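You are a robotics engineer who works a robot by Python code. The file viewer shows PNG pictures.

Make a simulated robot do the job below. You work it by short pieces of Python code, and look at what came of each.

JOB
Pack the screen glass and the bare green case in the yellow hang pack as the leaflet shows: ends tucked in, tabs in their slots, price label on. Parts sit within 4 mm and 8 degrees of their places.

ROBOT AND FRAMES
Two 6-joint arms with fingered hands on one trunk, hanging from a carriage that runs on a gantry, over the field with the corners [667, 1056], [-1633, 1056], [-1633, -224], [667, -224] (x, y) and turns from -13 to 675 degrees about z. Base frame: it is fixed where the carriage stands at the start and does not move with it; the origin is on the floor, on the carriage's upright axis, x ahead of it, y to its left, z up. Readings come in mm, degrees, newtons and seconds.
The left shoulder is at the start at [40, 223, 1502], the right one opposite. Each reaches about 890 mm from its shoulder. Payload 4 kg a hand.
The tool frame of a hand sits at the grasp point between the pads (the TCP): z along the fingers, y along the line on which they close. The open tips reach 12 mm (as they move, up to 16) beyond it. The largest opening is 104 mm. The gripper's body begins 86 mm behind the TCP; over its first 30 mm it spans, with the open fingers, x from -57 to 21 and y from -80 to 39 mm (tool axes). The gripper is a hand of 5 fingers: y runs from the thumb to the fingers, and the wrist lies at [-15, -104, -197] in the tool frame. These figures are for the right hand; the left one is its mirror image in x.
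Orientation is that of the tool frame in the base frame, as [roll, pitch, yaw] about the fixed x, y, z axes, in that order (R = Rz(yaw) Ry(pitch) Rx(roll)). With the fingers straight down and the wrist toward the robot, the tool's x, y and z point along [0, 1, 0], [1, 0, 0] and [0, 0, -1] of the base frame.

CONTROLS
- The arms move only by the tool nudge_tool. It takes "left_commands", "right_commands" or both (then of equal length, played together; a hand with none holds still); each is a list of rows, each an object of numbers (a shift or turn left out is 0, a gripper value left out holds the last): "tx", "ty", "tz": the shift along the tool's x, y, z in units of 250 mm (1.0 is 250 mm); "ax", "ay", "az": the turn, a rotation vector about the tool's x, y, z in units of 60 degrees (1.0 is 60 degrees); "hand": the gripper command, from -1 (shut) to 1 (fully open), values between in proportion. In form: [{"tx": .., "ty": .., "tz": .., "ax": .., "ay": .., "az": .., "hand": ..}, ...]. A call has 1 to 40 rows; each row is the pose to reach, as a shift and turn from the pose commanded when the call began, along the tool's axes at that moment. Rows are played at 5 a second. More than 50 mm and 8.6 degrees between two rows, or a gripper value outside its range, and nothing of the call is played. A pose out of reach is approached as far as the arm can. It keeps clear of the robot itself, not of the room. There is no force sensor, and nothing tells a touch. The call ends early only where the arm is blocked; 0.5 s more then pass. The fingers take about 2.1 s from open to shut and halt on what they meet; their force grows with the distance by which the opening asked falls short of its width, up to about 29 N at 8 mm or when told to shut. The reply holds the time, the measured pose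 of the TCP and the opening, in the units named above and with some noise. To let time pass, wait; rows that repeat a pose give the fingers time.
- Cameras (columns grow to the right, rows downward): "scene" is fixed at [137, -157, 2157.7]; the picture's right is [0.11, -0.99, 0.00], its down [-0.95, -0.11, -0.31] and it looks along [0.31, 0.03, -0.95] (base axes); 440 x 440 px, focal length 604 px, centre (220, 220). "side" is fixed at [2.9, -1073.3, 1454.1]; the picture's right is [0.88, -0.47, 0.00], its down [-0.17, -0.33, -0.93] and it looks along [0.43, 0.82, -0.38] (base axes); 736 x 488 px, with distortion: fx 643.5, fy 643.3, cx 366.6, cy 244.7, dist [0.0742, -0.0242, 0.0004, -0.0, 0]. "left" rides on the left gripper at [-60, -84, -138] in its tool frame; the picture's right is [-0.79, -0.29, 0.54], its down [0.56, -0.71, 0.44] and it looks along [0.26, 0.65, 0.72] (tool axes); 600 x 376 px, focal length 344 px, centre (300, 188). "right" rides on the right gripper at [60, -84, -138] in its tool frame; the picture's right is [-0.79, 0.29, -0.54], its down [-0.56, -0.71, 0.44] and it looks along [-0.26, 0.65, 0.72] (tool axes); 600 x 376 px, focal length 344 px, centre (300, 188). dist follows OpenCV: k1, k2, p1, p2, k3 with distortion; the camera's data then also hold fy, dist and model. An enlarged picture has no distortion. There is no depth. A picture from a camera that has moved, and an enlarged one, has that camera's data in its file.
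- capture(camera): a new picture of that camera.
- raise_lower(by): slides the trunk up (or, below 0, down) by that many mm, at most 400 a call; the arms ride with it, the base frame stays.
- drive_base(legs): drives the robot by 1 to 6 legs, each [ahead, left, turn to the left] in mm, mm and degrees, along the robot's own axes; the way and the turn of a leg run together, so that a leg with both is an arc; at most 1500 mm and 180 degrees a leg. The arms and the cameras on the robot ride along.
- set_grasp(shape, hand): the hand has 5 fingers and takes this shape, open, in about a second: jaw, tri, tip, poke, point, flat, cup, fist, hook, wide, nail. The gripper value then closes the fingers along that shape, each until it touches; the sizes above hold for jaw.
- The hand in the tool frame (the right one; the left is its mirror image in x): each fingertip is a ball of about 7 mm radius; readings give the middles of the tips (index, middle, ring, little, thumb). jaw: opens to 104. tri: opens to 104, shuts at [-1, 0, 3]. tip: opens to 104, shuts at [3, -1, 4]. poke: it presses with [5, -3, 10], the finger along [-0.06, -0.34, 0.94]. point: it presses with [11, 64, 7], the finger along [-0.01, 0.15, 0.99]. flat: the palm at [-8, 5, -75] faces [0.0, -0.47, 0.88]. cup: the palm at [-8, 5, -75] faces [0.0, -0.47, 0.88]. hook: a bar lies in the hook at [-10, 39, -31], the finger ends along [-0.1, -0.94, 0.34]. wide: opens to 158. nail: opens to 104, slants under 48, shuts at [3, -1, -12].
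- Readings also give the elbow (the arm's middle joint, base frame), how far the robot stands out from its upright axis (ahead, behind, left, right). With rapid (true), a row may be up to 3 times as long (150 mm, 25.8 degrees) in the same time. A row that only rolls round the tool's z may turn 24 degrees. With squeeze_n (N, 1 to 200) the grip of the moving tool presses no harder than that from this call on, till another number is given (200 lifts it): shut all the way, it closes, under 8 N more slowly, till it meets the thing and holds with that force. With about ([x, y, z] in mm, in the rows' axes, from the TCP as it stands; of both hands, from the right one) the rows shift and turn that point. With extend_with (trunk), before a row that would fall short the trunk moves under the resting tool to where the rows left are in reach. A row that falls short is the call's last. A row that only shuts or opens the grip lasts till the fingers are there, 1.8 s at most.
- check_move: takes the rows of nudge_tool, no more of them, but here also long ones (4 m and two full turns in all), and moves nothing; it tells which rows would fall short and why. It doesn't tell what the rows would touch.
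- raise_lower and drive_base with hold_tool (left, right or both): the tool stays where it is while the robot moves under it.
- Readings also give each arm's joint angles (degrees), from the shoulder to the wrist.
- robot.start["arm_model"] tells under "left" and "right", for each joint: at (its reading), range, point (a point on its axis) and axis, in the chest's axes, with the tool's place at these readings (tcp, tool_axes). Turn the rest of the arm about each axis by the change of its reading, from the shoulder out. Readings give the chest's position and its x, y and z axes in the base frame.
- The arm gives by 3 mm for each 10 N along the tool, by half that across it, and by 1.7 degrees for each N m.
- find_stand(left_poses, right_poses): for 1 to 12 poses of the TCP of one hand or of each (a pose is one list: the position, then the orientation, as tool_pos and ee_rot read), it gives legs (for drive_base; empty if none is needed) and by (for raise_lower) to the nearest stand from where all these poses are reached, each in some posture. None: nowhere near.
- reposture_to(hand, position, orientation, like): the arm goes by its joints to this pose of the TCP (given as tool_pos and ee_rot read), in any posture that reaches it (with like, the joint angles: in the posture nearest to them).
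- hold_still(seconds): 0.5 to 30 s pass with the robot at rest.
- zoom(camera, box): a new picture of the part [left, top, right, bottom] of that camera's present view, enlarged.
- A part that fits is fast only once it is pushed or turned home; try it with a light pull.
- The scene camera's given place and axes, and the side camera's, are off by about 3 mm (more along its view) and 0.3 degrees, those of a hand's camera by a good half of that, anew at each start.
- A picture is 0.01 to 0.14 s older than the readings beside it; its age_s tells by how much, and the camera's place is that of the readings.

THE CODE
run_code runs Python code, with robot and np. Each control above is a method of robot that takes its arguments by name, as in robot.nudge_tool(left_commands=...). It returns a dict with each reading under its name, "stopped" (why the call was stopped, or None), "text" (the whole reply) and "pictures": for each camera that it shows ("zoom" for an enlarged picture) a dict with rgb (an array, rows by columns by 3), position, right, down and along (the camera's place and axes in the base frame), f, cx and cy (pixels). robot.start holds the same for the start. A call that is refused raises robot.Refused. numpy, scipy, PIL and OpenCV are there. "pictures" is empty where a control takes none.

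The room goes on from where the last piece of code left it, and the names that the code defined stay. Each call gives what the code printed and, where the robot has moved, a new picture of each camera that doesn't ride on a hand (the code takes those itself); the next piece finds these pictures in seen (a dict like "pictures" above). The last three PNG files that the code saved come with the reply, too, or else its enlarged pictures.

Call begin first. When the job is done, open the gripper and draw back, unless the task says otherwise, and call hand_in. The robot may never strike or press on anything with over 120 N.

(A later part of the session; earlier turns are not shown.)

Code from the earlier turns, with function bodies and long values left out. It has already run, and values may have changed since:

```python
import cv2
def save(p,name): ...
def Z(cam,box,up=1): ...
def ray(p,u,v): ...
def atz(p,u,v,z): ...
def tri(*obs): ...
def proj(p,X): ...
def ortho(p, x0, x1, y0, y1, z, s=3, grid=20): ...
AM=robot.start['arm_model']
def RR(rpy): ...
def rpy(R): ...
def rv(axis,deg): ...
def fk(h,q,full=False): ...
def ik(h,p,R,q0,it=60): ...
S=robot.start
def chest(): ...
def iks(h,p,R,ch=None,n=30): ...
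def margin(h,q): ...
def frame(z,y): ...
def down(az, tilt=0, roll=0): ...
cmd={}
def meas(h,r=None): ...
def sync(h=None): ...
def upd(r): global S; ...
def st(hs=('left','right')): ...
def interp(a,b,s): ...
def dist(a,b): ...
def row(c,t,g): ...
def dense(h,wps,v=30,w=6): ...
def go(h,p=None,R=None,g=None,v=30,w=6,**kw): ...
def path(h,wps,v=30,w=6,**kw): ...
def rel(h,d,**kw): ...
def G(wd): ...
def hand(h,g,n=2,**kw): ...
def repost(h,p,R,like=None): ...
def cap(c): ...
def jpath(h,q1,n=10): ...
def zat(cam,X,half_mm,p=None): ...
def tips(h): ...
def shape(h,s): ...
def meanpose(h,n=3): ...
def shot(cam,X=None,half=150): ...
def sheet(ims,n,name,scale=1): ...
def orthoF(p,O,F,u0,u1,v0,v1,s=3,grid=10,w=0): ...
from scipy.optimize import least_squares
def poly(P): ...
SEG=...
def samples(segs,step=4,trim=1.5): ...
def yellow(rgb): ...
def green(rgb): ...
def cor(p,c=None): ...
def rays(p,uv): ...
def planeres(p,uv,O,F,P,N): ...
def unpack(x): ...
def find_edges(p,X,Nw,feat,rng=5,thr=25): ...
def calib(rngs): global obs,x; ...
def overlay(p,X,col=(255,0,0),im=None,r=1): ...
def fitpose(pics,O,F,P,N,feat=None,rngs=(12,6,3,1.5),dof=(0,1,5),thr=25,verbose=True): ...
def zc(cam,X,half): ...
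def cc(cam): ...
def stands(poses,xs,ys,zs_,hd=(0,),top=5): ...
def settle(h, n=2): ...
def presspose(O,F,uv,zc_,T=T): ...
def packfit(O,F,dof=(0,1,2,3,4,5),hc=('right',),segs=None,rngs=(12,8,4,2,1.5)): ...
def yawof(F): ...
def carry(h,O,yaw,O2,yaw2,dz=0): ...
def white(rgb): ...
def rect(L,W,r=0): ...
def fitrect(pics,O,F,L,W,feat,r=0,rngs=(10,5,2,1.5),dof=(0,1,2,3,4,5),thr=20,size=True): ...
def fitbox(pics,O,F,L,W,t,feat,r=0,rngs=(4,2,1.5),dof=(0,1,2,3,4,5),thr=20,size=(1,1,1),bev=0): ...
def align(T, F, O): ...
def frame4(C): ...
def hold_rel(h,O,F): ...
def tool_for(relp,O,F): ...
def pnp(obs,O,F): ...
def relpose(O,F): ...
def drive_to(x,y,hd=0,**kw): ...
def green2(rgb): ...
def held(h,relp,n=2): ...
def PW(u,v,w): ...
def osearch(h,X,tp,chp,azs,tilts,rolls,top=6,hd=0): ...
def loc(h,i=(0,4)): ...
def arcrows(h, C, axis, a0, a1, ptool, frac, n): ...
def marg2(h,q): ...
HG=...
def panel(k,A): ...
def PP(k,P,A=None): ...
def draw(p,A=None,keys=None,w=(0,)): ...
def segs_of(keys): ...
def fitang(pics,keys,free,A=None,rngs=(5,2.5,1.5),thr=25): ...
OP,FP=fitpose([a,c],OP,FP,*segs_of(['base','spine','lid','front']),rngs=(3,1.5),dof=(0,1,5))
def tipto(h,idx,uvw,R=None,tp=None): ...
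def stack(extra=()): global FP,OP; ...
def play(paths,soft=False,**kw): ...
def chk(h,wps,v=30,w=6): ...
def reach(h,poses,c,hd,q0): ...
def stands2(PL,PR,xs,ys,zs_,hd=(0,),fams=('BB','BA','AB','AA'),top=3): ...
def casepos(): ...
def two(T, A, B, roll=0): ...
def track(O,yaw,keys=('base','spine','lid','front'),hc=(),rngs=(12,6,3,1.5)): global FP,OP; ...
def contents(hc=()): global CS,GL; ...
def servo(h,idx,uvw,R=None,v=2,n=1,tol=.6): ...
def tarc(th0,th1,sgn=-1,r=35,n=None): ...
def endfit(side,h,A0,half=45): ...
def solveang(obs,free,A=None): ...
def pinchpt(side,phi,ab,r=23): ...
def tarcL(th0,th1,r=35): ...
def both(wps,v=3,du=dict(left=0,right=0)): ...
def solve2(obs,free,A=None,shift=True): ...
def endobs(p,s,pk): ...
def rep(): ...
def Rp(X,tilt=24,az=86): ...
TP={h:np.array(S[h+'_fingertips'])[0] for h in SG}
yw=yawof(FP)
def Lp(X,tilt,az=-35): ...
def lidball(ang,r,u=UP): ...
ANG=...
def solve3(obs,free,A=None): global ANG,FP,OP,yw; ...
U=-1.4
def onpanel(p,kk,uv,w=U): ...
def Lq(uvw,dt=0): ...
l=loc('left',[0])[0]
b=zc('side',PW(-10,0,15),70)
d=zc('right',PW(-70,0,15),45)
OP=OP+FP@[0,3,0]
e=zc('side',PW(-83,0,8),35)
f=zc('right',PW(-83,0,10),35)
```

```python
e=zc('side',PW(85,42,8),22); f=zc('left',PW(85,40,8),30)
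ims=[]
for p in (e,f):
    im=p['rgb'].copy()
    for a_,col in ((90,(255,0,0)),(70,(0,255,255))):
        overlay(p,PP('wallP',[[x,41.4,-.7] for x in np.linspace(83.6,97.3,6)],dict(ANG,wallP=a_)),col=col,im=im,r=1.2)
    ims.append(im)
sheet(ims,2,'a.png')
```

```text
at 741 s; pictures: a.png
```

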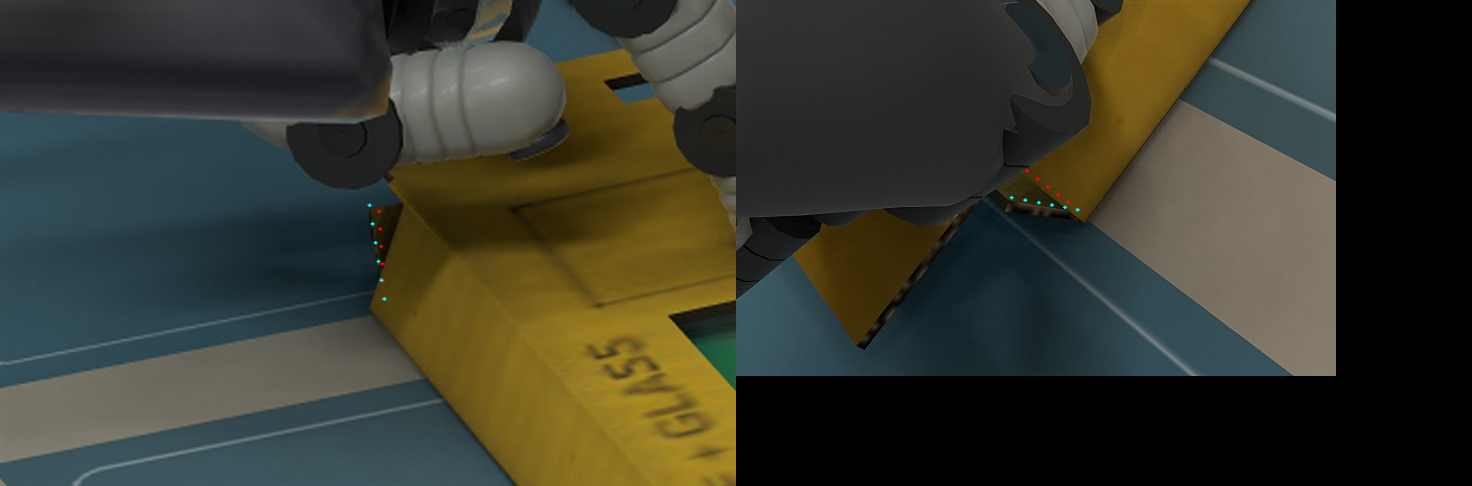

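```python
TP['right']=np.array(S['right_fingertips'])[0]
wr=[Rp(PW(-62,-5,50),18),Rp(PW(-62,-5,30),18)]
assert chk('right',wr+[Rp(PW(-62,-5,17),18)]); path('right',wr,v=10); settle('right',2); go('right',*Rp(PW(-62,-5,22),18),v=2); upd(robot.hold_still(seconds=.5)); st('right'); print(loc('right',[0]))
go('right',*Rp(PW(-62,-5,18),18),v=1.2); upd(robot.hold_still(seconds=.5)); st('right'); print(loc('right',[0]))
rel('left',[0,0,12],v=2); rel('left',[-10,10,60],v=10); shape('left','tri'); hand('left',1,2,squeeze_n=200)
TL3=np.array(S['left_fingertips'])[[0,1,4]]; print(TL3)
def pinchpose(T3,thumb,fing_w,roll,tdir=None):
    Tm=np.array([T3[:2].mean(0),T3[2]]); L=np.linalg.norm(Tm[0]-Tm[1]); A=PW(*thumb); dw=fing_w-thumb[2]
    B=PW(thumb[0],thumb[1]-np.sqrt(L*L-dw*dw),fing_w); p,R=two(Tm,B,A,roll); return p,R
for u0,roll in ((35,-10),(50,-10),(60,-5),(50,-15)):
    t=pinchpose(TL3,(u0,52,8),24,roll); print(u0,roll,end=' '); chk('left',[(t[0]+[0,0,40],t[1]),t,pinchpose(TL3,(u0,52,8),7,roll)])
c=zc('scene',PW(10,-10,15),125)
sheet([c['rgb'],zc('side',PW(0,0,15),70)['rgb']],2,'a.png')
```

```text
right margin 3.2 end q [ 33.  -7.   0.  51.  49. -79. -89.]
right t 746.4 p [476.1  32.2 868. ] rpy [161.8   0.1 174.1] w 0.0 err [-0.41 -1.46  1.4 ] [ 0.19 -0.12  0.06] q [ 33.  -7.   0.  53.  49. -80. -88.]
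[[-63.54  -4.54  23.59]]
right t 747.8 p [475.6  32.8 865.7] rpy [161.8   0.1 174.1] w 0.0 err [-0.91 -0.86  3.1 ] [ 0.19 -0.12  0.06] q [ 33.  -7.   0.  53.  49. -80. -88.]
[[-62.59  -2.84  22.02]]
[[-10.9  56.4   3. ]
 [ 10.1  58.9   4.1]
 [  0.1 -59.8   2. ]]
35 -10 left margin -6.1 end q [ 12. -15.   0.  84.  -6. -58.   2.]
50 -10 left margin -3.7 end q [ 12. -13.   0.  84.  -3. -59.   2.]
60 -5 left margin -4.9 end q [ 12. -14.   0.  84.  -9. -58.   1.]
50 -15 left margin -0.8 end q [ 12. -10.   0.  85.   4. -59.   2.]
at 753 s; pictures: scene, side, a.png
```

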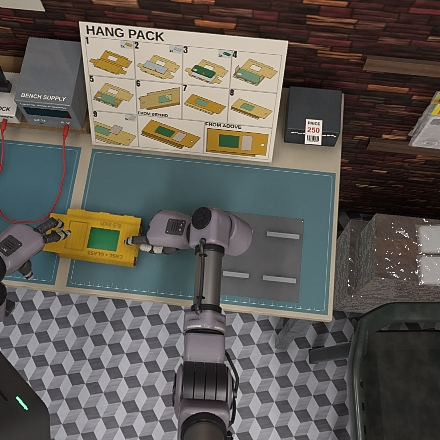

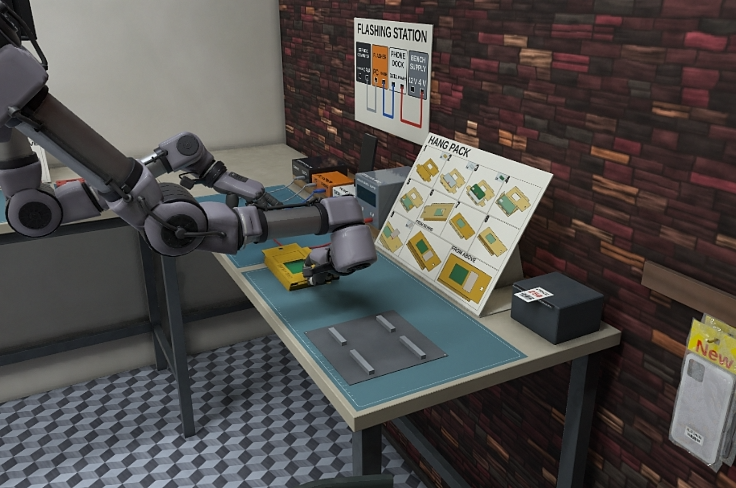

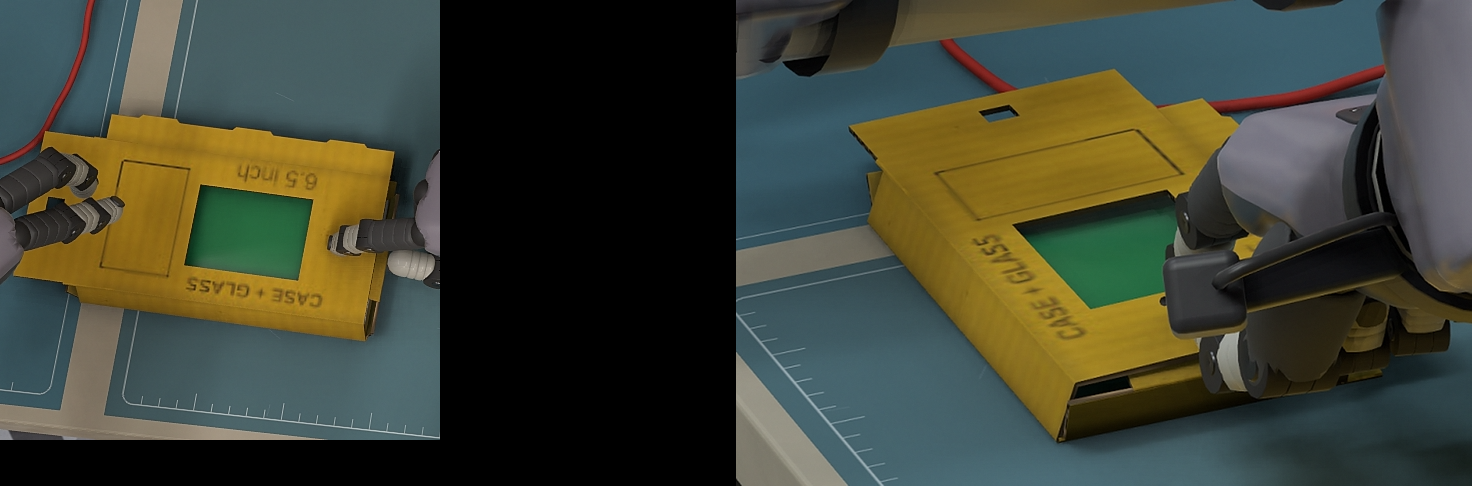

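```python
import inspect
print(OP,yw,ANG,TL3,TP)
st()
print({k:S[k] for k in S if k not in ('pictures','text')})
```

```text
[469.26 157.03 863.4 ] 88.03978289788112 {'wallP': np.float64(77.4936721732428), 'tongP': np.float64(80.25619575792021), 'wallN': np.float64(68.68575163906176), 'tongN': 95, 'spine': np.float64(112.47683890583595), 'lid': np.float64(65.44742785970074), 'front': np.float64(-3.7495057052063276)} [[-10.9  56.4   3. ]
 [ 10.1  58.9   4.1]
 [  0.1 -59.8   2. ]] {'left': array([-11.1,  62.6,  -0.3]), 'right': array([10.7, 63.3,  0.8])}
left t 752.8 p [415.5 246.2 942.6] rpy [167.9   0.3  59.1] w 98.4 err [-0.17  0.25  0.78] [ 0.05  0.09 -0.2 ] q [ -0.  -2.   0. 112.  22. -69. -30.]
right t 752.8 p [474.7  32.9 865.3] rpy [161.6   0.  174.1] w 0.1 err [-1.81 -0.76  2.7 ] [ 0.4  -0.04  0.06] q [ 33.  -7.   0.  53.  50. -80. -88.]
{'stopped': None, 't': 752.8, 'left_tool_pos': [415.5, 246.2, 942.6], 'left_ee_rot': [167.9, 0.3, 59.1], 'left_grip_width': 98.4, 'left_shape': 'tri', 'left_fingertips': [[-10.9, 56.4, 3.0], [10.1, 58.9, 4.1], [25.2, -7.1, -55.4], [41.8, -10.0, -62.1], [0.1, -59.8, 2.0]], 'left_joint angles': [-0.2, -2.1, 0.0, 112.4, 22.5, -69.3, -30.4], 'left_elbow': [-6.4, 279.0, 1048.9], 'right_tool_pos': [474.7, 32.9, 865.3], 'right_ee_rot': [161.6, 0.0, 174.1], 'right_grip_width': 0.1, 'right_shape': 'point', 'right_fingertips': [[11.4, 62.7, -0.7], [-10.0, -8.2, -56.6], [-25.7, -9.9, -61.5], [-42.1, -10.7, -67.2], [18.0, 30.2, -27.1]], 'right_joint angles': [33.2, -7.2, 0.0, 52.6, 49.5, -80.0, -88.0], 'right_elbow': [167.4, -116.4, 1122.8], "left joints allow a turn about the tool's z of": [80.0, -20.0], 'trunk travel left (down, up)': [-565.0, 235.0], 'robot x, y, heading': [-80.9, 66.9, -0.8], 'stands out': [617.0, 94.0, 321.0, 285.0], 'chest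 position': [-78.1, 69.3, 1393.1], 'chest axes': [[0.9999, -0.015, 0.0001], [0.015, 0.9999, 0.0001], [-0.0001, -0.0001, 1.0]]}
at 753 s; pictures: none, as the robot has not moved
```

```python
a=zc('scene',PW(10,0,10),140); b=zc('side',PW(10,0,10),140); c=cc('left'); d=cc('right')
sheet([a['rgb'],b['rgb'],c['rgb'],d['rgb']],2,'s.png')
```

```text
at 753 s; pictures: s.png
```

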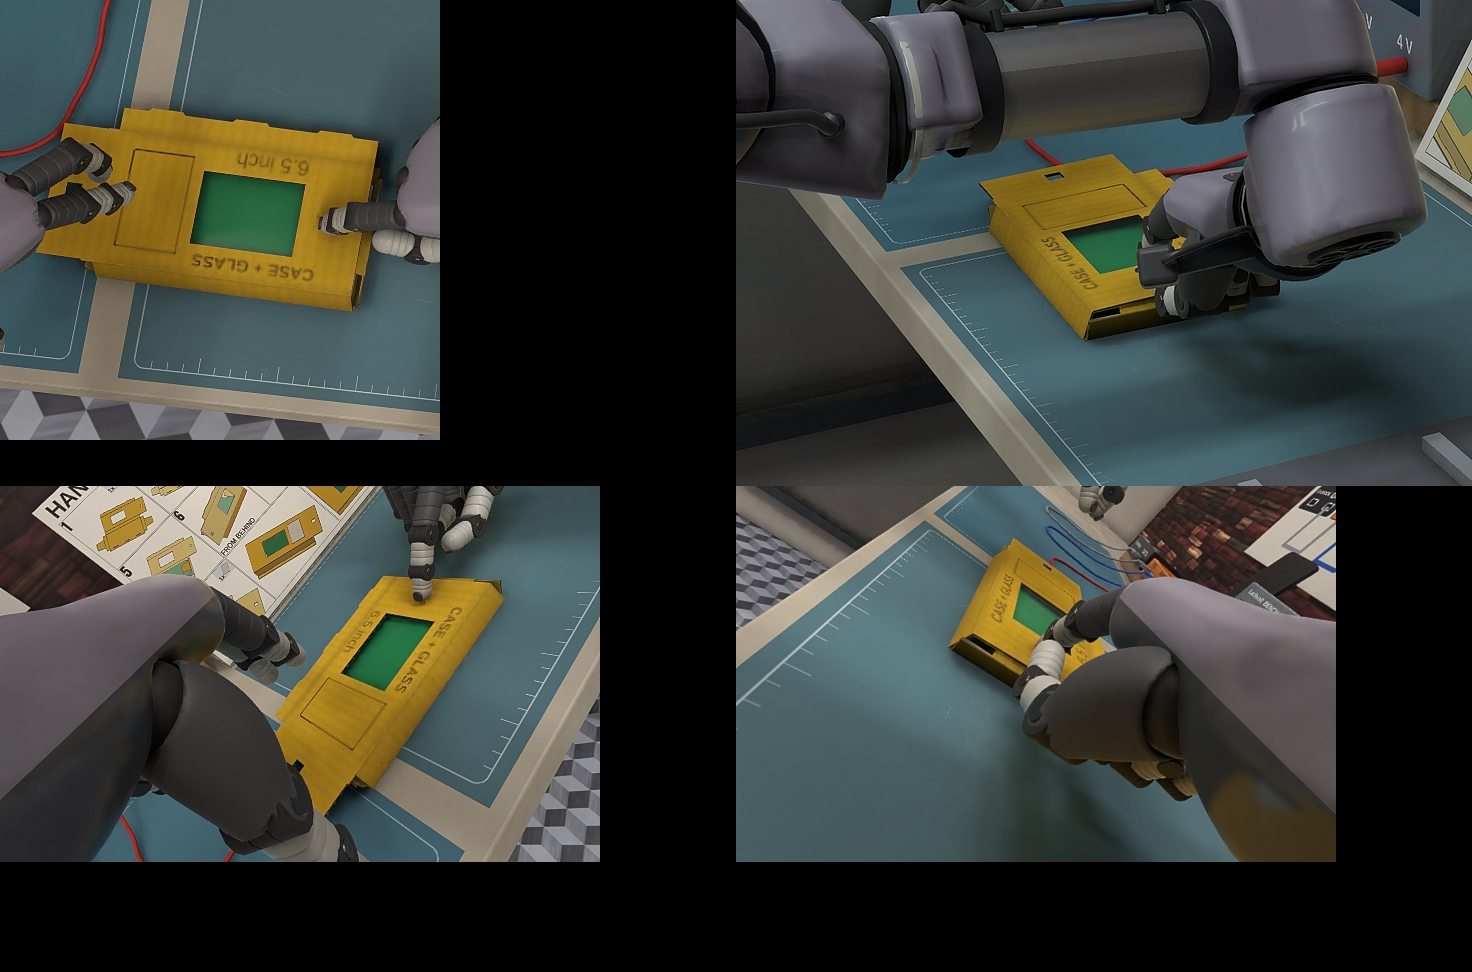

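```python
print(SEG.keys())
print(AM['left']['range'])
c,C=chest()
for cy in (69,50,30,10):
  for cx in (-78,-60):
    out=[]
    for u0,roll in ((35,-10),(45,-15),(55,-15),(55,-20),(45,0),(30,0)):
        P=[pinchpose(TL3,(u0,52,8),24,roll),pinchpose(TL3,(u0,52,7),7,roll)]
        m=reach('left',P,np.array([cx,cy,1393.]),0,np.array(S['left_joint angles']))
        out.append(round(float(m[0]),1))
    mr=reach('right',[cmd['right'][:2]],np.array([cx,cy,1393.]),0,np.array(S['right_joint angles']))
    print(cx,cy,out,'R',round(float(mr[0]),1),mr[1].round(0),m[1].round(0))
```

```text
dict_keys(['base', 'wallP', 'tongP', 'spine', 'lid', 'front', 'wallN', 'tongN'])
[[-66.0, 170.0], [-23.0, 147.0], [0.0, 0.0], [2.0, 144.0], [-164.0, 164.0], [-115.0, 115.0], [-172.0, 172.0]]
-78 69 [-5.2, -1.2, 0.3, 3.0, -8.5, -10.5] R 4.5 [ 32.  -7.   0.  53.  50. -80. -88.] [ 12. -20.   0.  80. -21. -55.   2.]
-60 69 [-6.1, -1.8, -0.3, 2.6, -9.5, -11.6] R 4.1 [ 28.  -7.   0.  61.  49. -82. -86.] [  9. -21.   0.  83. -22. -55.   1.]
-78 50 [-2.5, 1.6, 3.1, 5.9, -5.9, -8.0] R 2.6 [ 33.  -8.   0.  53.  48. -78. -87.] [ 12. -18.   0.  81. -18. -56.   1.]
-60 50 [-3.3, 1.1, 2.7, 5.6, -6.9, -9.0] R 2.0 [ 28.  -9.   0.  60.  47. -81. -85.] [  9. -19.   0.  85. -19. -56.  -0.]
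-78 30 [0.4, 4.6, 6.2, 8.8, -3.1, -5.3] R 0.6 [ 33. -10.   0.  51.  46. -77. -87.] [ 12. -15.   0.  82. -15. -57.   0.]
-60 30 [-0.2, 4.3, 5.9, 8.7, -3.9, -6.2] R -0.1 [ 28. -11.   0.  59.  45. -79. -85.] [  9. -16.   0.  86. -16. -57.  -1.]
-78 10 [3.4, 7.7, 9.2, 11.7, -0.3, -2.4] R -1.4 [ 34. -12.   0.  49.  45. -75. -87.] [ 12. -13.   0.  83. -12. -57.  -0.]
-60 10 [3.0, 7.5, 9.1, 11.7, -0.9, -3.2] R -2.1 [ 29. -13.   0.  57.  43. -78. -85.] [  9. -13.   0.  87. -13. -58.  -1.]
at 753 s; pictures: none, as the robot has not moved
```

```python
TC={}
for wd in (104,98,92,86,80,74):
    hand('left',G(wd),3)
    T=np.mean([np.array(upd(robot.hold_still(seconds=.5))['left_fingertips']) for _ in range(1)],0)
    TC[wd]=T[[0,1,4]]; print(wd,S['left_grip_width'],TC[wd].tolist())
hand('left',1,4); print(np.array(S['left_fingertips'])[[0,1,4]].tolist())
print(HG); print({k:np.array(SEG[k]).round(1).tolist() for k in ('base','front')})
```

```text
104 98.4 [[-10.9, 56.4, 3.0], [10.1, 58.9, 4.1], [0.1, -59.8, 2.0]]
98 98.3 [[-8.8, 52.0, 4.7], [9.7, 56.3, 4.0], [0.6, -57.6, 3.0]]
92 95.1 [[-10.1, 48.6, 5.9], [10.3, 53.1, 4.5], [-0.4, -53.6, 2.3]]
86 85.2 [[-10.2, 50.5, 3.7], [10.5, 50.7, 3.8], [0.3, -51.5, 3.1]]
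80 81.2 [[-10.1, 47.1, 3.9], [10.1, 46.9, 4.8], [0.2, -47.5, 2.4]]
74 72.3 [[-10.2, 44.3, 3.6], [9.8, 44.2, 4.9], [-0.1, -45.0, 3.2]]
[[-10.8, 57.9, 3.3], [10.1, 58.9, 4.0], [0.6, -59.7, 1.4]]
{'wallP': (None, (83.6, 0, -0.7), (0, -1, 0)), 'tongP': ('wallP', (97.3, 0, -0.7), (0, -1, 0)), 'wallN': (None, (-83.6, 0, -0.7), (0, 1, 0)), 'tongN': ('wallN', (-97.3, 0, -0.7), (0, 1, 0)), 'spine': (None, (0, 42.9, -0.7), (1, 0, 0)), 'lid': ('spine', (0, 59.4, -0.7), (1, 0, 0)), 'front': ('lid', (0, 145.6, -0.7), (1, 0, 0))}
{'base': [[[-83.6, -51.8], [83.6, -51.8]], [[83.6, -51.8], [83.6, -41.4]], [[-83.6, -41.4], [-83.6, -51.8]], [[-67.9, -44.6], [-67.9, -41.4]], [[-67.9, -41.4], [-42.1, -41.4]], [[-42.1, -41.4], [-42.1, -44.6]], [[-42.1, -44.6], [-67.9, -44.6]], [[-12.9, -44.6], [-12.9, -41.4]], [[-12.9, -41.4], [12.9, -41.4]], [[12.9, -41.4], [12.9, -44.6]], [[12.9, -44.6], [-12.9, -44.6]], [[42.1, -44.6], [42.1, -41.4]], [[42.1, -41.4], [67.9, -41.4]], [[67.9, -41.4], [67.9, -44.6]], [[67.9, -44.6], [42.1, -44.6]]], 'front': [[[83.2, 145.6], [83.2, 160.6]], [[83.2, 160.6], [68.0, 160.6]], [[42.0, 160.6], [13.0, 160.6]], [[-13.0, 160.6], [-42.0, 160.6]], [[-68.0, 160.6], [-83.0, 160.6]], [[-83.0, 160.6], [-83.0, 145.6]]]}
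at 768 s; pictures: scene, side
```

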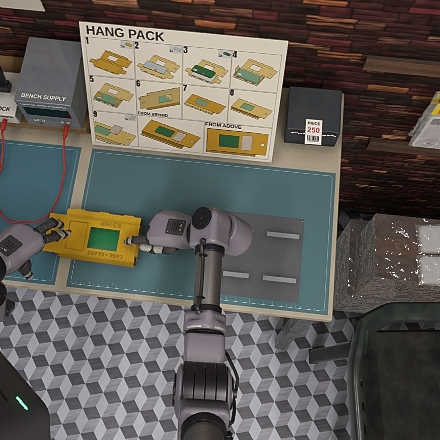

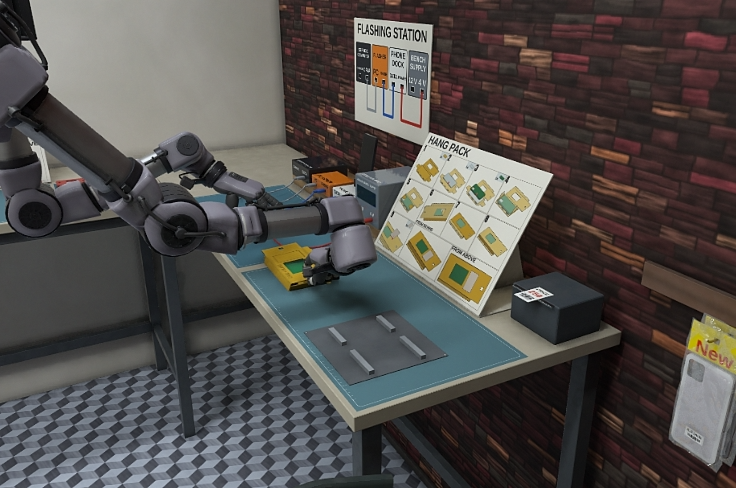

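```python
def T3of(wd):
    y=min(wd/2+7.3,58.7); return np.array([[-10.3,y,3.6],[10.1,y,4.3],[0.2,-min(wd/2+8,59.8),2.3]])
def pin(th,fg,u0=55,roll=-17,h='left'):
    # thumb (v,w) and the lower finger (v,w); returns pose and gripper value
    th=np.array(th,float); fg=np.array(fg,float); dw=abs(10.2*np.sin(np.radians(roll)))
    fm=fg+[0,dw]; L=np.linalg.norm(th-fm); wd=min(L-15.3,104); T=T3of(wd)
    Tm=np.array([T[:2].mean(0),T[2]]); p,R=two(Tm,PW(u0,*fm),PW(u0,*th),roll)
    return p,R,G(wd)
P0=pin((55,9),(-61,27))
print((T3of(101)@P0[1].T+P0[0]-OP)@FP, P0[2])
up=(P0[0]+[0,0,25],P0[1],P0[2])
chk('left',[up,P0])
print(loc('left',(0,1,4)),loc('right',(0,4)))
```

```text
[[ 45.34 -59.65  33.1 ]
 [ 64.65 -60.79  26.56]
 [ 55.01  54.24   9.15]] 0.9727378192497811
left margin 1.4 end q [  5.  -9.   0.  92.  10. -50.  -3.]
[[ 50.04  11.83  88.17]
 [ 67.79   0.74  87.58]
 [115.75 107.35  65.31]] [[ -63.85   -3.1    22.33]
 [-102.68    6.89   37.25]]
at 768 s; pictures: none, as the robot has not moved
```

```python
path('left',[up],v=15,w=5); path('left',[P0],v=6); hand('left',P0[2],4)
print(loc('left',(0,1,4)),loc('right',(0,4))); st('left')
def look4(name='s.png',half=110):
    a=zc('scene',PW(10,0,10),half); b=zc('side',PW(-10,0,10),half); c=zc('left',PW(50,-45,10),60); d=zc('right',PW(-83,0,8),75)
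    sheet([a['rgb'],b['rgb'],c['rgb'],d['rgb']],2,name); return a,b,c,d
pa,pb,pc,pd=look4()
```

```text
[[ 43.38 -58.26  35.08]
 [ 63.63 -62.1   27.72]
 [ 54.87  54.57  12.03]] [[ -63.95   -3.1    22.33]
 [-102.78    6.89   37.25]]
left t 772.2 p [474.1 212.3 886.7] rpy [168.7  16.6  84.5] w 95.0 err [ 0.17 -0.47  0.8 ] [ 0.16  0.15 -0.62] q [  6.  -9.   0.  92.  10. -50.  -3.]
at 773 s; pictures: scene, side, s.png
```

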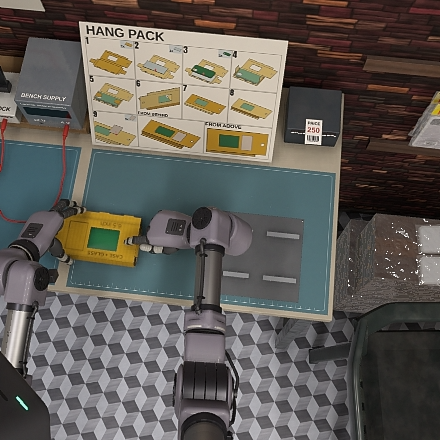

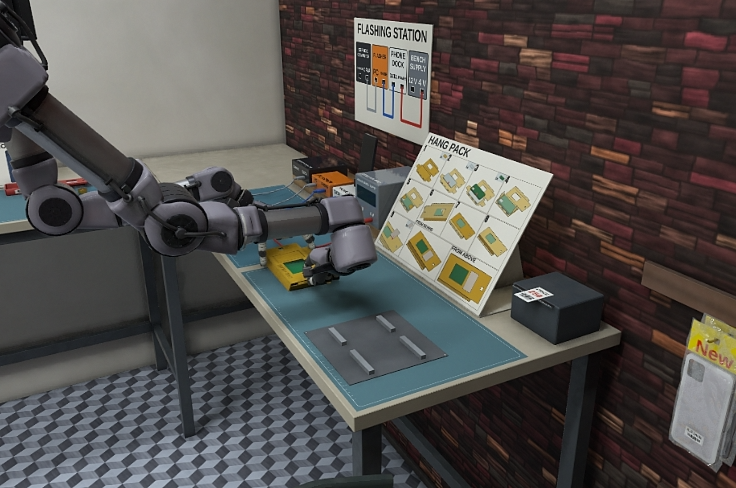

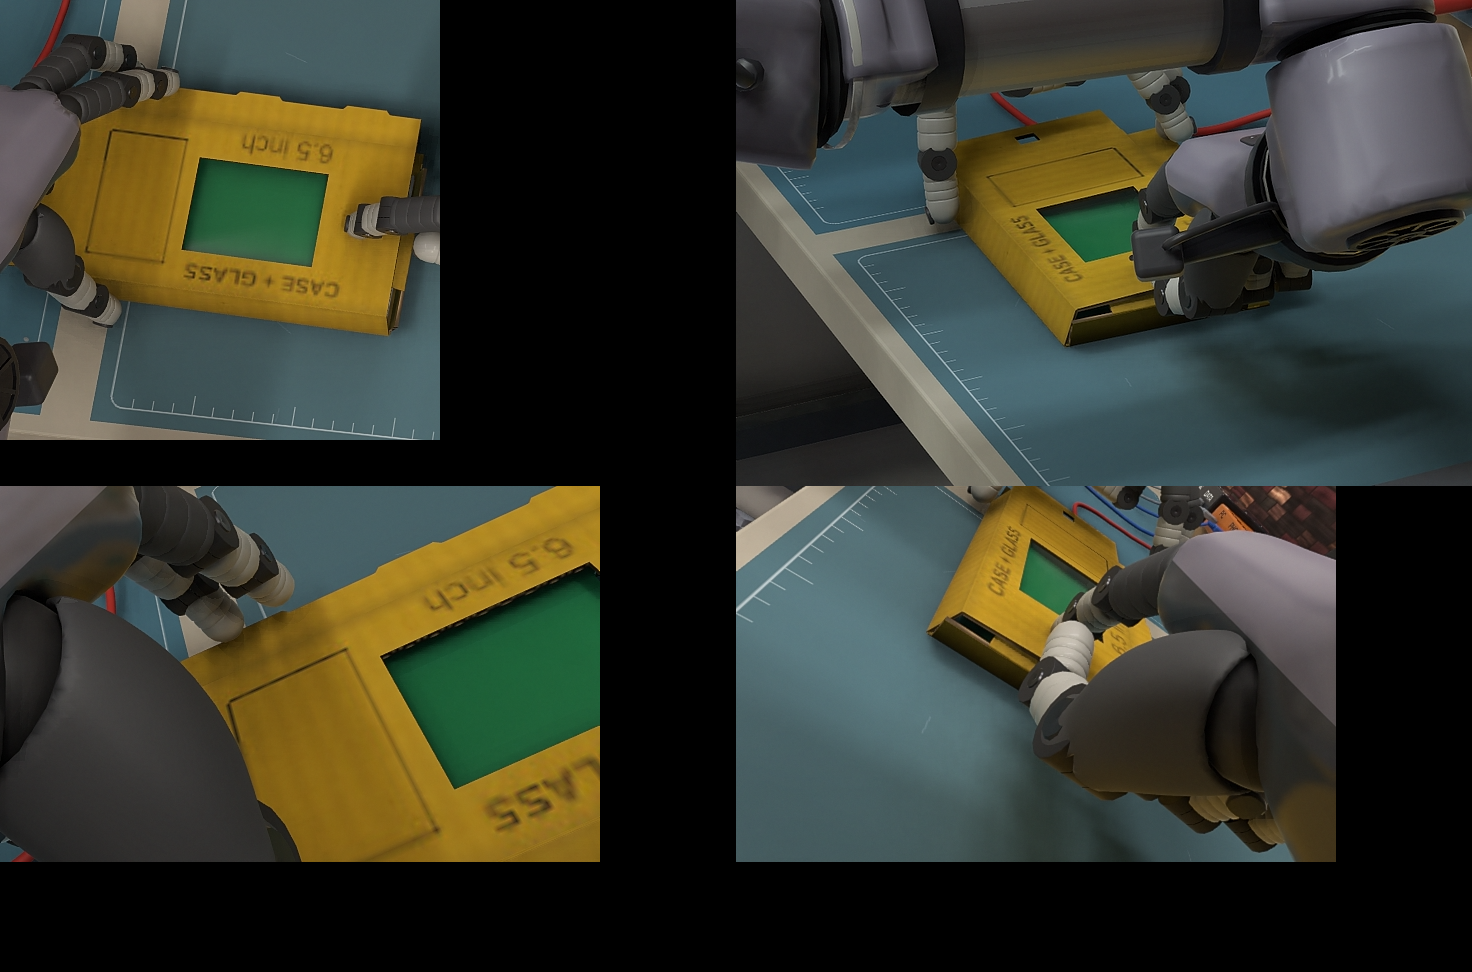

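```python
g0=P0[2]
def pin2(th,fg,g=None):
    p,R,gg=pin(th,fg); return (p,R,gg if g is None else g)
path('left',[pin2((54,7),(-61,22),g0)],v=2,w=1.5); print(loc('left',(0,1,4)))
path('left',[pin2((54,6),(-61.5,17),g0)],v=2,w=1.); print(loc('left',(0,1,4)))
path('left',[pin2((54,6),(-61.5,13),g0)],v=2,w=1.); hand('left',g0,2); print(loc('left',(0,1,4)),loc('right',(0,4))); st('left')
pa,pb,pc,pd=look4()
```

```text
[[ 43.82 -58.64  30.29]
 [ 64.07 -62.25  22.8 ]
 [ 54.82  54.7    9.69]]
[[ 43.69 -59.6   25.81]
 [ 63.93 -63.02  18.21]
 [ 54.8   54.25   8.24]]
[[ 44.82 -61.03  23.25]
 [ 64.92 -64.25  16.1 ]
 [ 55.5   53.84   6.71]] [[ -63.71   -2.07   21.26]
 [-102.54    6.65   36.85]]
left t 777.5 p [476.1 213.5 879.4] rpy [173.5  16.5  86.1] w 94.7 err [1.14 0.77 1.99] [ 0.42 -0.57 -0.42] q [  8.  -9.   0.  90.   9. -54.  -1.]
at 778 s; pictures: scene, side, s.png
```

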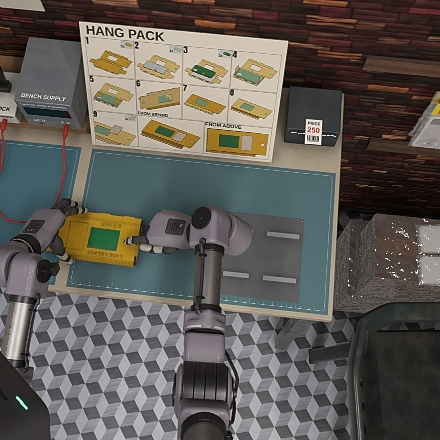

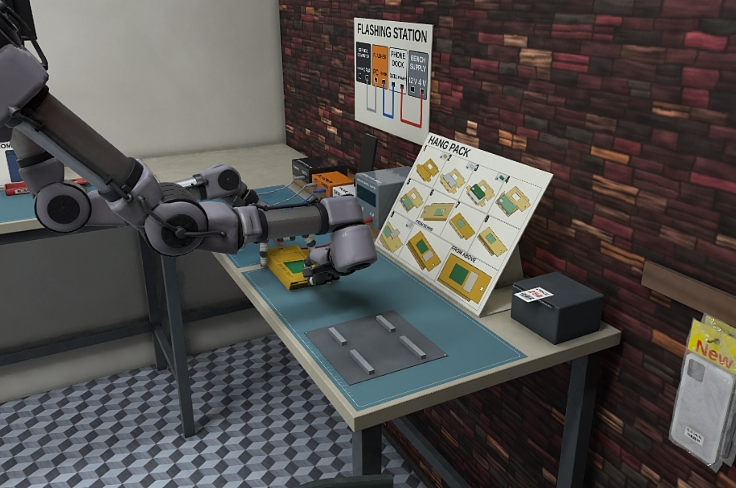

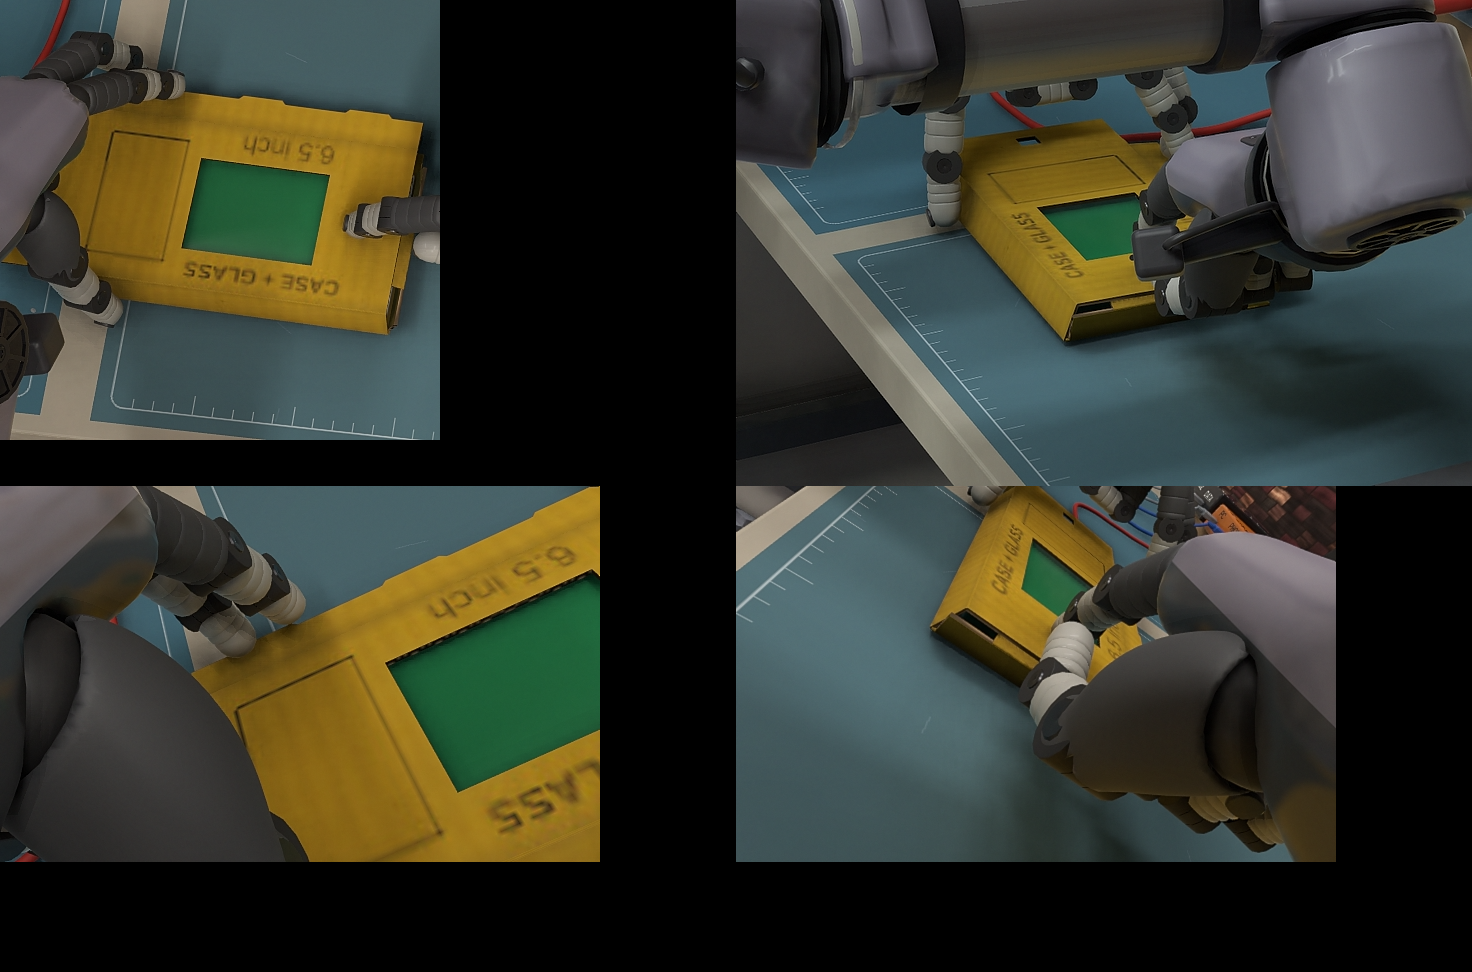

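```python
def step(th,fg,dr=(0,0,0),n=4,hold=3,u0=55,roll=-17):
    p,R,g=pin(th,fg,u0,roll); c=cmd['left']; r=cmd['right']; d=FP@np.array(dr,float)
    L=[(*interp(c,(p,R),(k+1)/n),g) for k in range(n)]+[(p,R,g)]*hold
    Rr=[(r[0]+d*(k+1)/n,r[1],None) for k in range(n)]+[(r[0]+d,r[1],None)]*hold
    play({'left':L,'right':Rr}); print('wd',round((g+1)*52,1),S['left_grip_width'],loc('left',(0,1,4)).round(1).tolist(),'R',loc('right',(0,)).round(1).tolist(),'err',((meas('left')[0]-p)@FP).round(1))
step((51,7),(-58,12),(0,2,0))
pa,pb,pc,pd=look4()
```

```text
wd 94.0 95.5 [[46.1, -58.8, 20.9], [64.2, -59.5, 14.3], [56.1, 50.4, 9.2]] R [[-61.2, -3.7, 21.2]] err [ 0.2 -1.3  2.8]
at 782 s; pictures: scene, side, s.png
```

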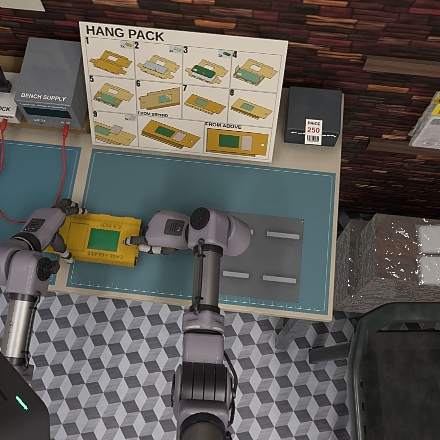

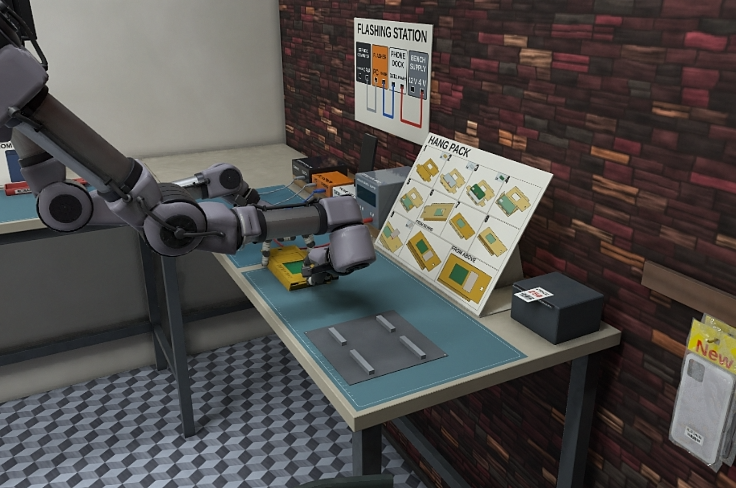

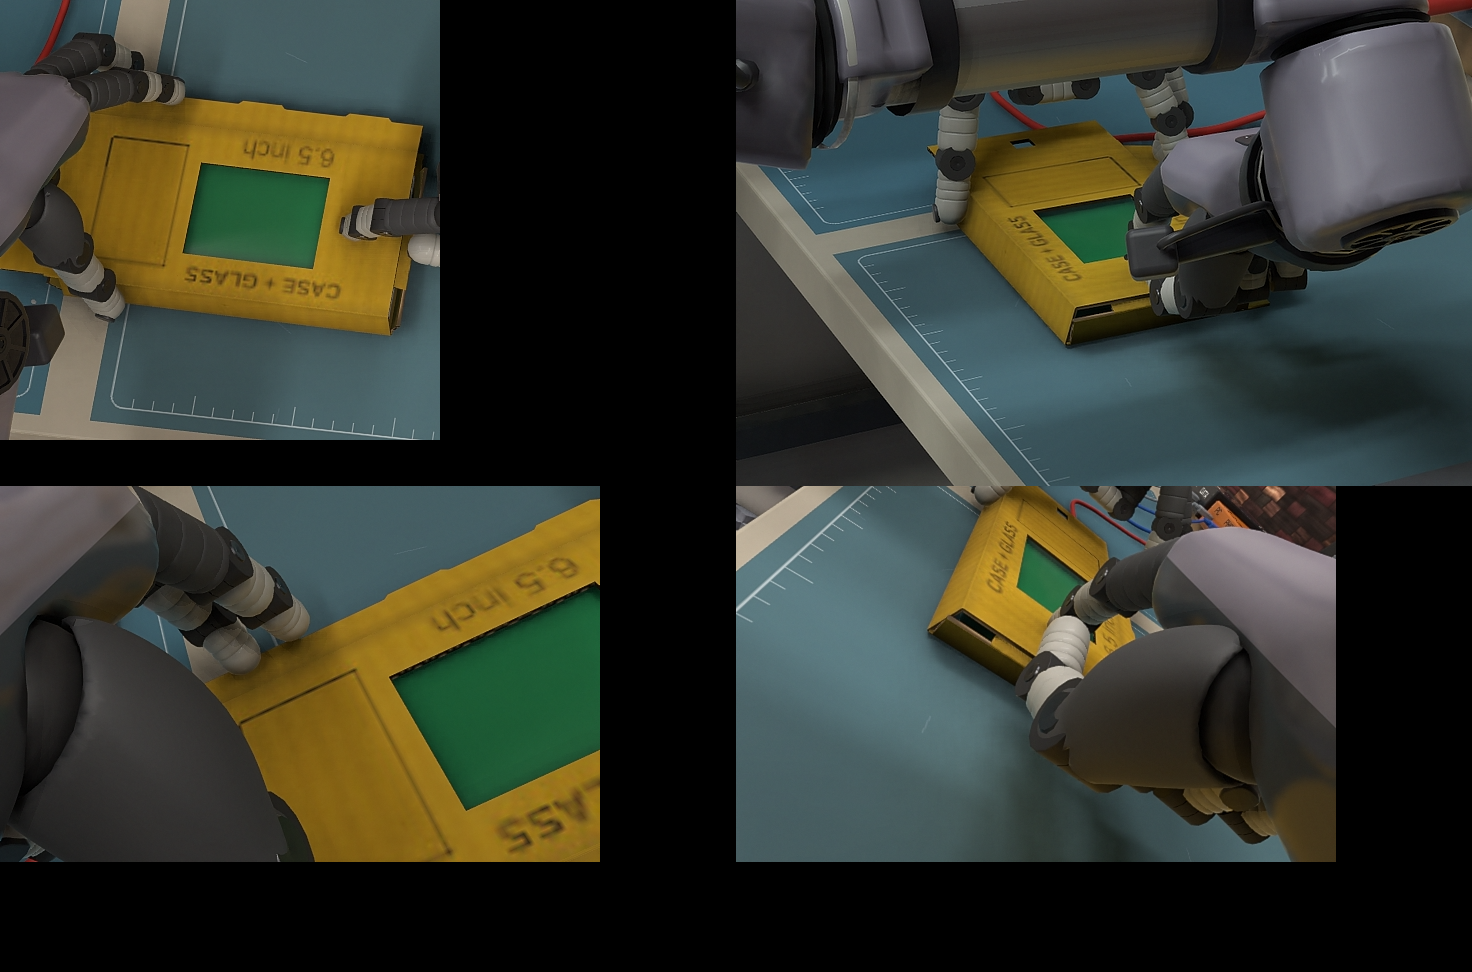

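```python
print({k:np.array(SEG[k]).round(1).tolist() for k in ('lid','spine')})
za=zc('scene',PW(-55,0,10),70); zb=zc('side',PW(-83,0,8),55)
sheet([cv2.resize(za['rgb'],None,fx=2,fy=2,interpolation=cv2.INTER_CUBIC),cv2.resize(zb['rgb'],None,fx=1.5,fy=1.5,interpolation=cv2.INTER_CUBIC)],2,'s.png')
```

```text
{'lid': [[[92.0, 59.4], [119.9, 59.4]], [[119.9, 59.4], [119.9, 145.6]], [[119.9, 145.6], [92.0, 145.6]], [[-83.0, 145.6], [-83.0, 59.4]], [[-41.1, 78.6], [-41.1, 126.4]], [[-41.1, 126.4], [24.6, 126.4]], [[24.6, 126.4], [24.6, 78.6]], [[24.6, 78.6], [-41.1, 78.6]], [[99.9, 97.4], [99.9, 107.2]], [[99.9, 107.2], [109.6, 107.2]], [[109.6, 107.2], [109.6, 97.4]], [[109.6, 97.4], [99.9, 97.4]]], 'spine': [[[83.2, 42.9], [83.2, 59.4]], [[-83.0, 59.4], [-83.0, 42.9]]]}
at 782 s; pictures: none, as the robot has not moved
```

```python
import os; print(os.getcwd(), os.path.getmtime('s.png'))
sheet([cv2.resize(za['rgb'],None,fx=2,fy=2,interpolation=cv2.INTER_CUBIC),cv2.resize(zb['rgb'],None,fx=1.5,fy=1.5,interpolation=cv2.INTER_CUBIC)],2,'t1.png')
```

```text
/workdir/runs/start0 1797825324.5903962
at 782 s; pictures: none, as the robot has not moved
```

```python
save(cv2.resize(za['rgb'],None,fx=2,fy=2,interpolation=cv2.INTER_CUBIC),'a.png'); save(cv2.resize(zb['rgb'],None,fx=1.5,fy=1.5,interpolation=cv2.INTER_CUBIC),'b.png')
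```

```text
at 782 s; pictures: a.png, b.png
```

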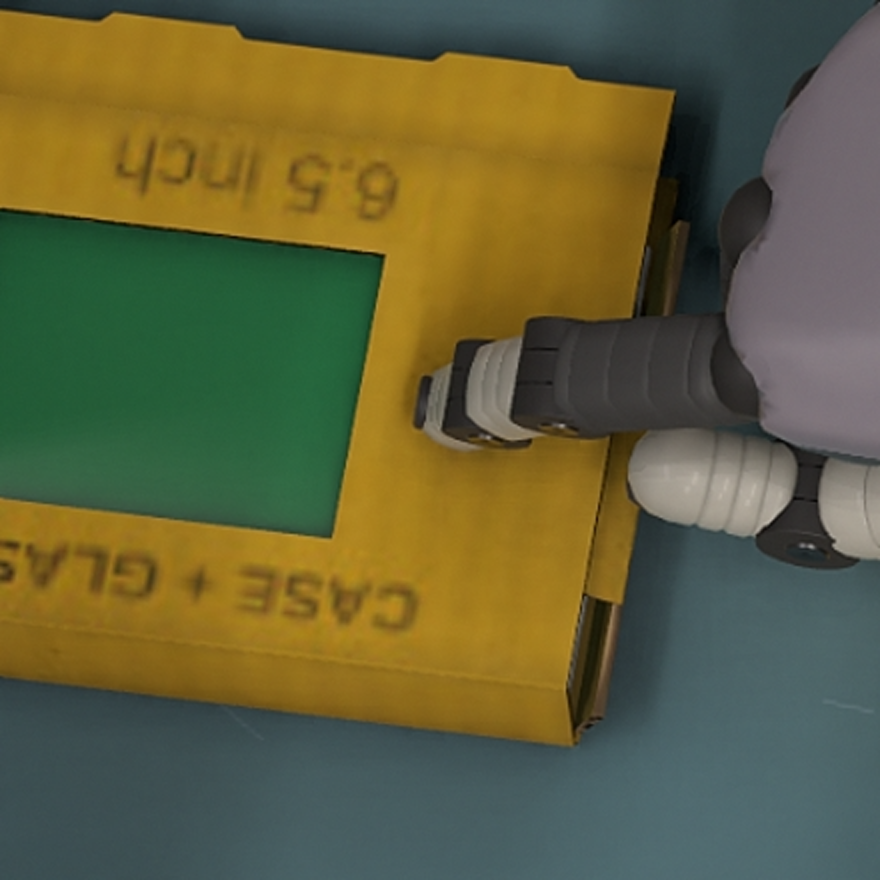

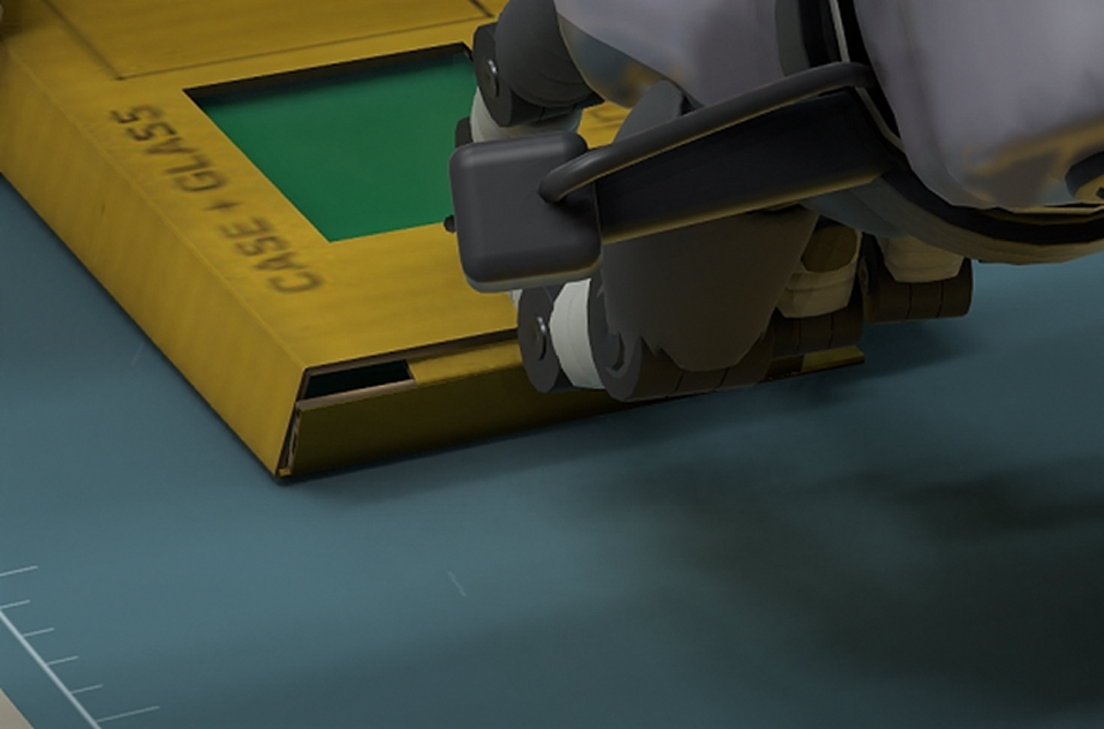

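```python
EDG=[('lid',SEG['lid'][4:8]),('lid',[SEG['lid'][3]]),('front',SEG['front'][2:6]),('spine',[[[-83,42.9],[40,42.9]]]),('spine',[SEG['spine'][1]])]
def trk(pics,free=('spine','lid','front'),edg=None,rngs=(4,2,1),upd_=True,name=None):
    global OP,FP,ANG,yw
    E=[(k,*samples(s,3,1.5)) for k,s in (edg or EDG)]
    O0,F0,A0=OP.copy(),FP.copy(),dict(ANG)
    def model(y):
        O=O0+[y[0],y[1],0]; F=rv([0,0,1],y[2])@F0; A=dict(A0); A.update(zip(free,y[3:])); X=[];N=[];T=[]
        for k,P,n in E:
            o,f=panel(k,A); X.append(O+(o+(P+[0,0,U])@f.T)@F.T); N.append(n@f.T@F.T); T.append(np.cross([0,0,1],n)@f.T@F.T)
        return np.vstack(X),np.vstack(N),np.vstack(T),O,F,A
    y=np.r_[0,0,0,[A0[k] for k in free]]; y0=y.copy()
    for rng in rngs:
        X,N,T,*_=model(y); obs=[find_edges(p,X,N,yellow,rng,25) for p in pics]
        def fn(y):
            X,N,T,*_=model(y); r=[]
            for p,(ok,uv) in zip(pics,obs):
                a=proj(p,X[ok]); t=proj(p,X[ok]+T[ok])-a; t/=np.linalg.norm(t,axis=1)[:,None]; d=uv[ok]-a
                r.append((d[:,0]*t[:,1]-d[:,1]*t[:,0])*((X[ok]-p['position'])@p['along'])/p['f'])
            return np.concatenate(r+[(y-y0)*.01])
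        y=least_squares(fn,y,loss='cauchy',f_scale=max(rng/3,.3)).x
    r=fn(y); X,N,T,O,F,A=model(y)
    print(O.round(1),round(yawof(F),1),{k:round(float(A[k]),1) for k in free},'n',len(r),'med',np.median(abs(r)).round(2))
    if upd_: OP,FP,ANG,yw=O,F,A,yawof(F)
    if name: sheet([overlay(p,X,r=.8) for p in pics],2,name)
ANG.update(spine=104,lid=77,front=15)
trk([pa,pb,pc,pd],name='a.png',upd_=False)
```

```text
[466.8 156.8 863.4] 89.3 {'spine': 109.7, 'lid': 72.4, 'front': 8.4} n 350 med 0.23
at 782 s; pictures: a.png
```

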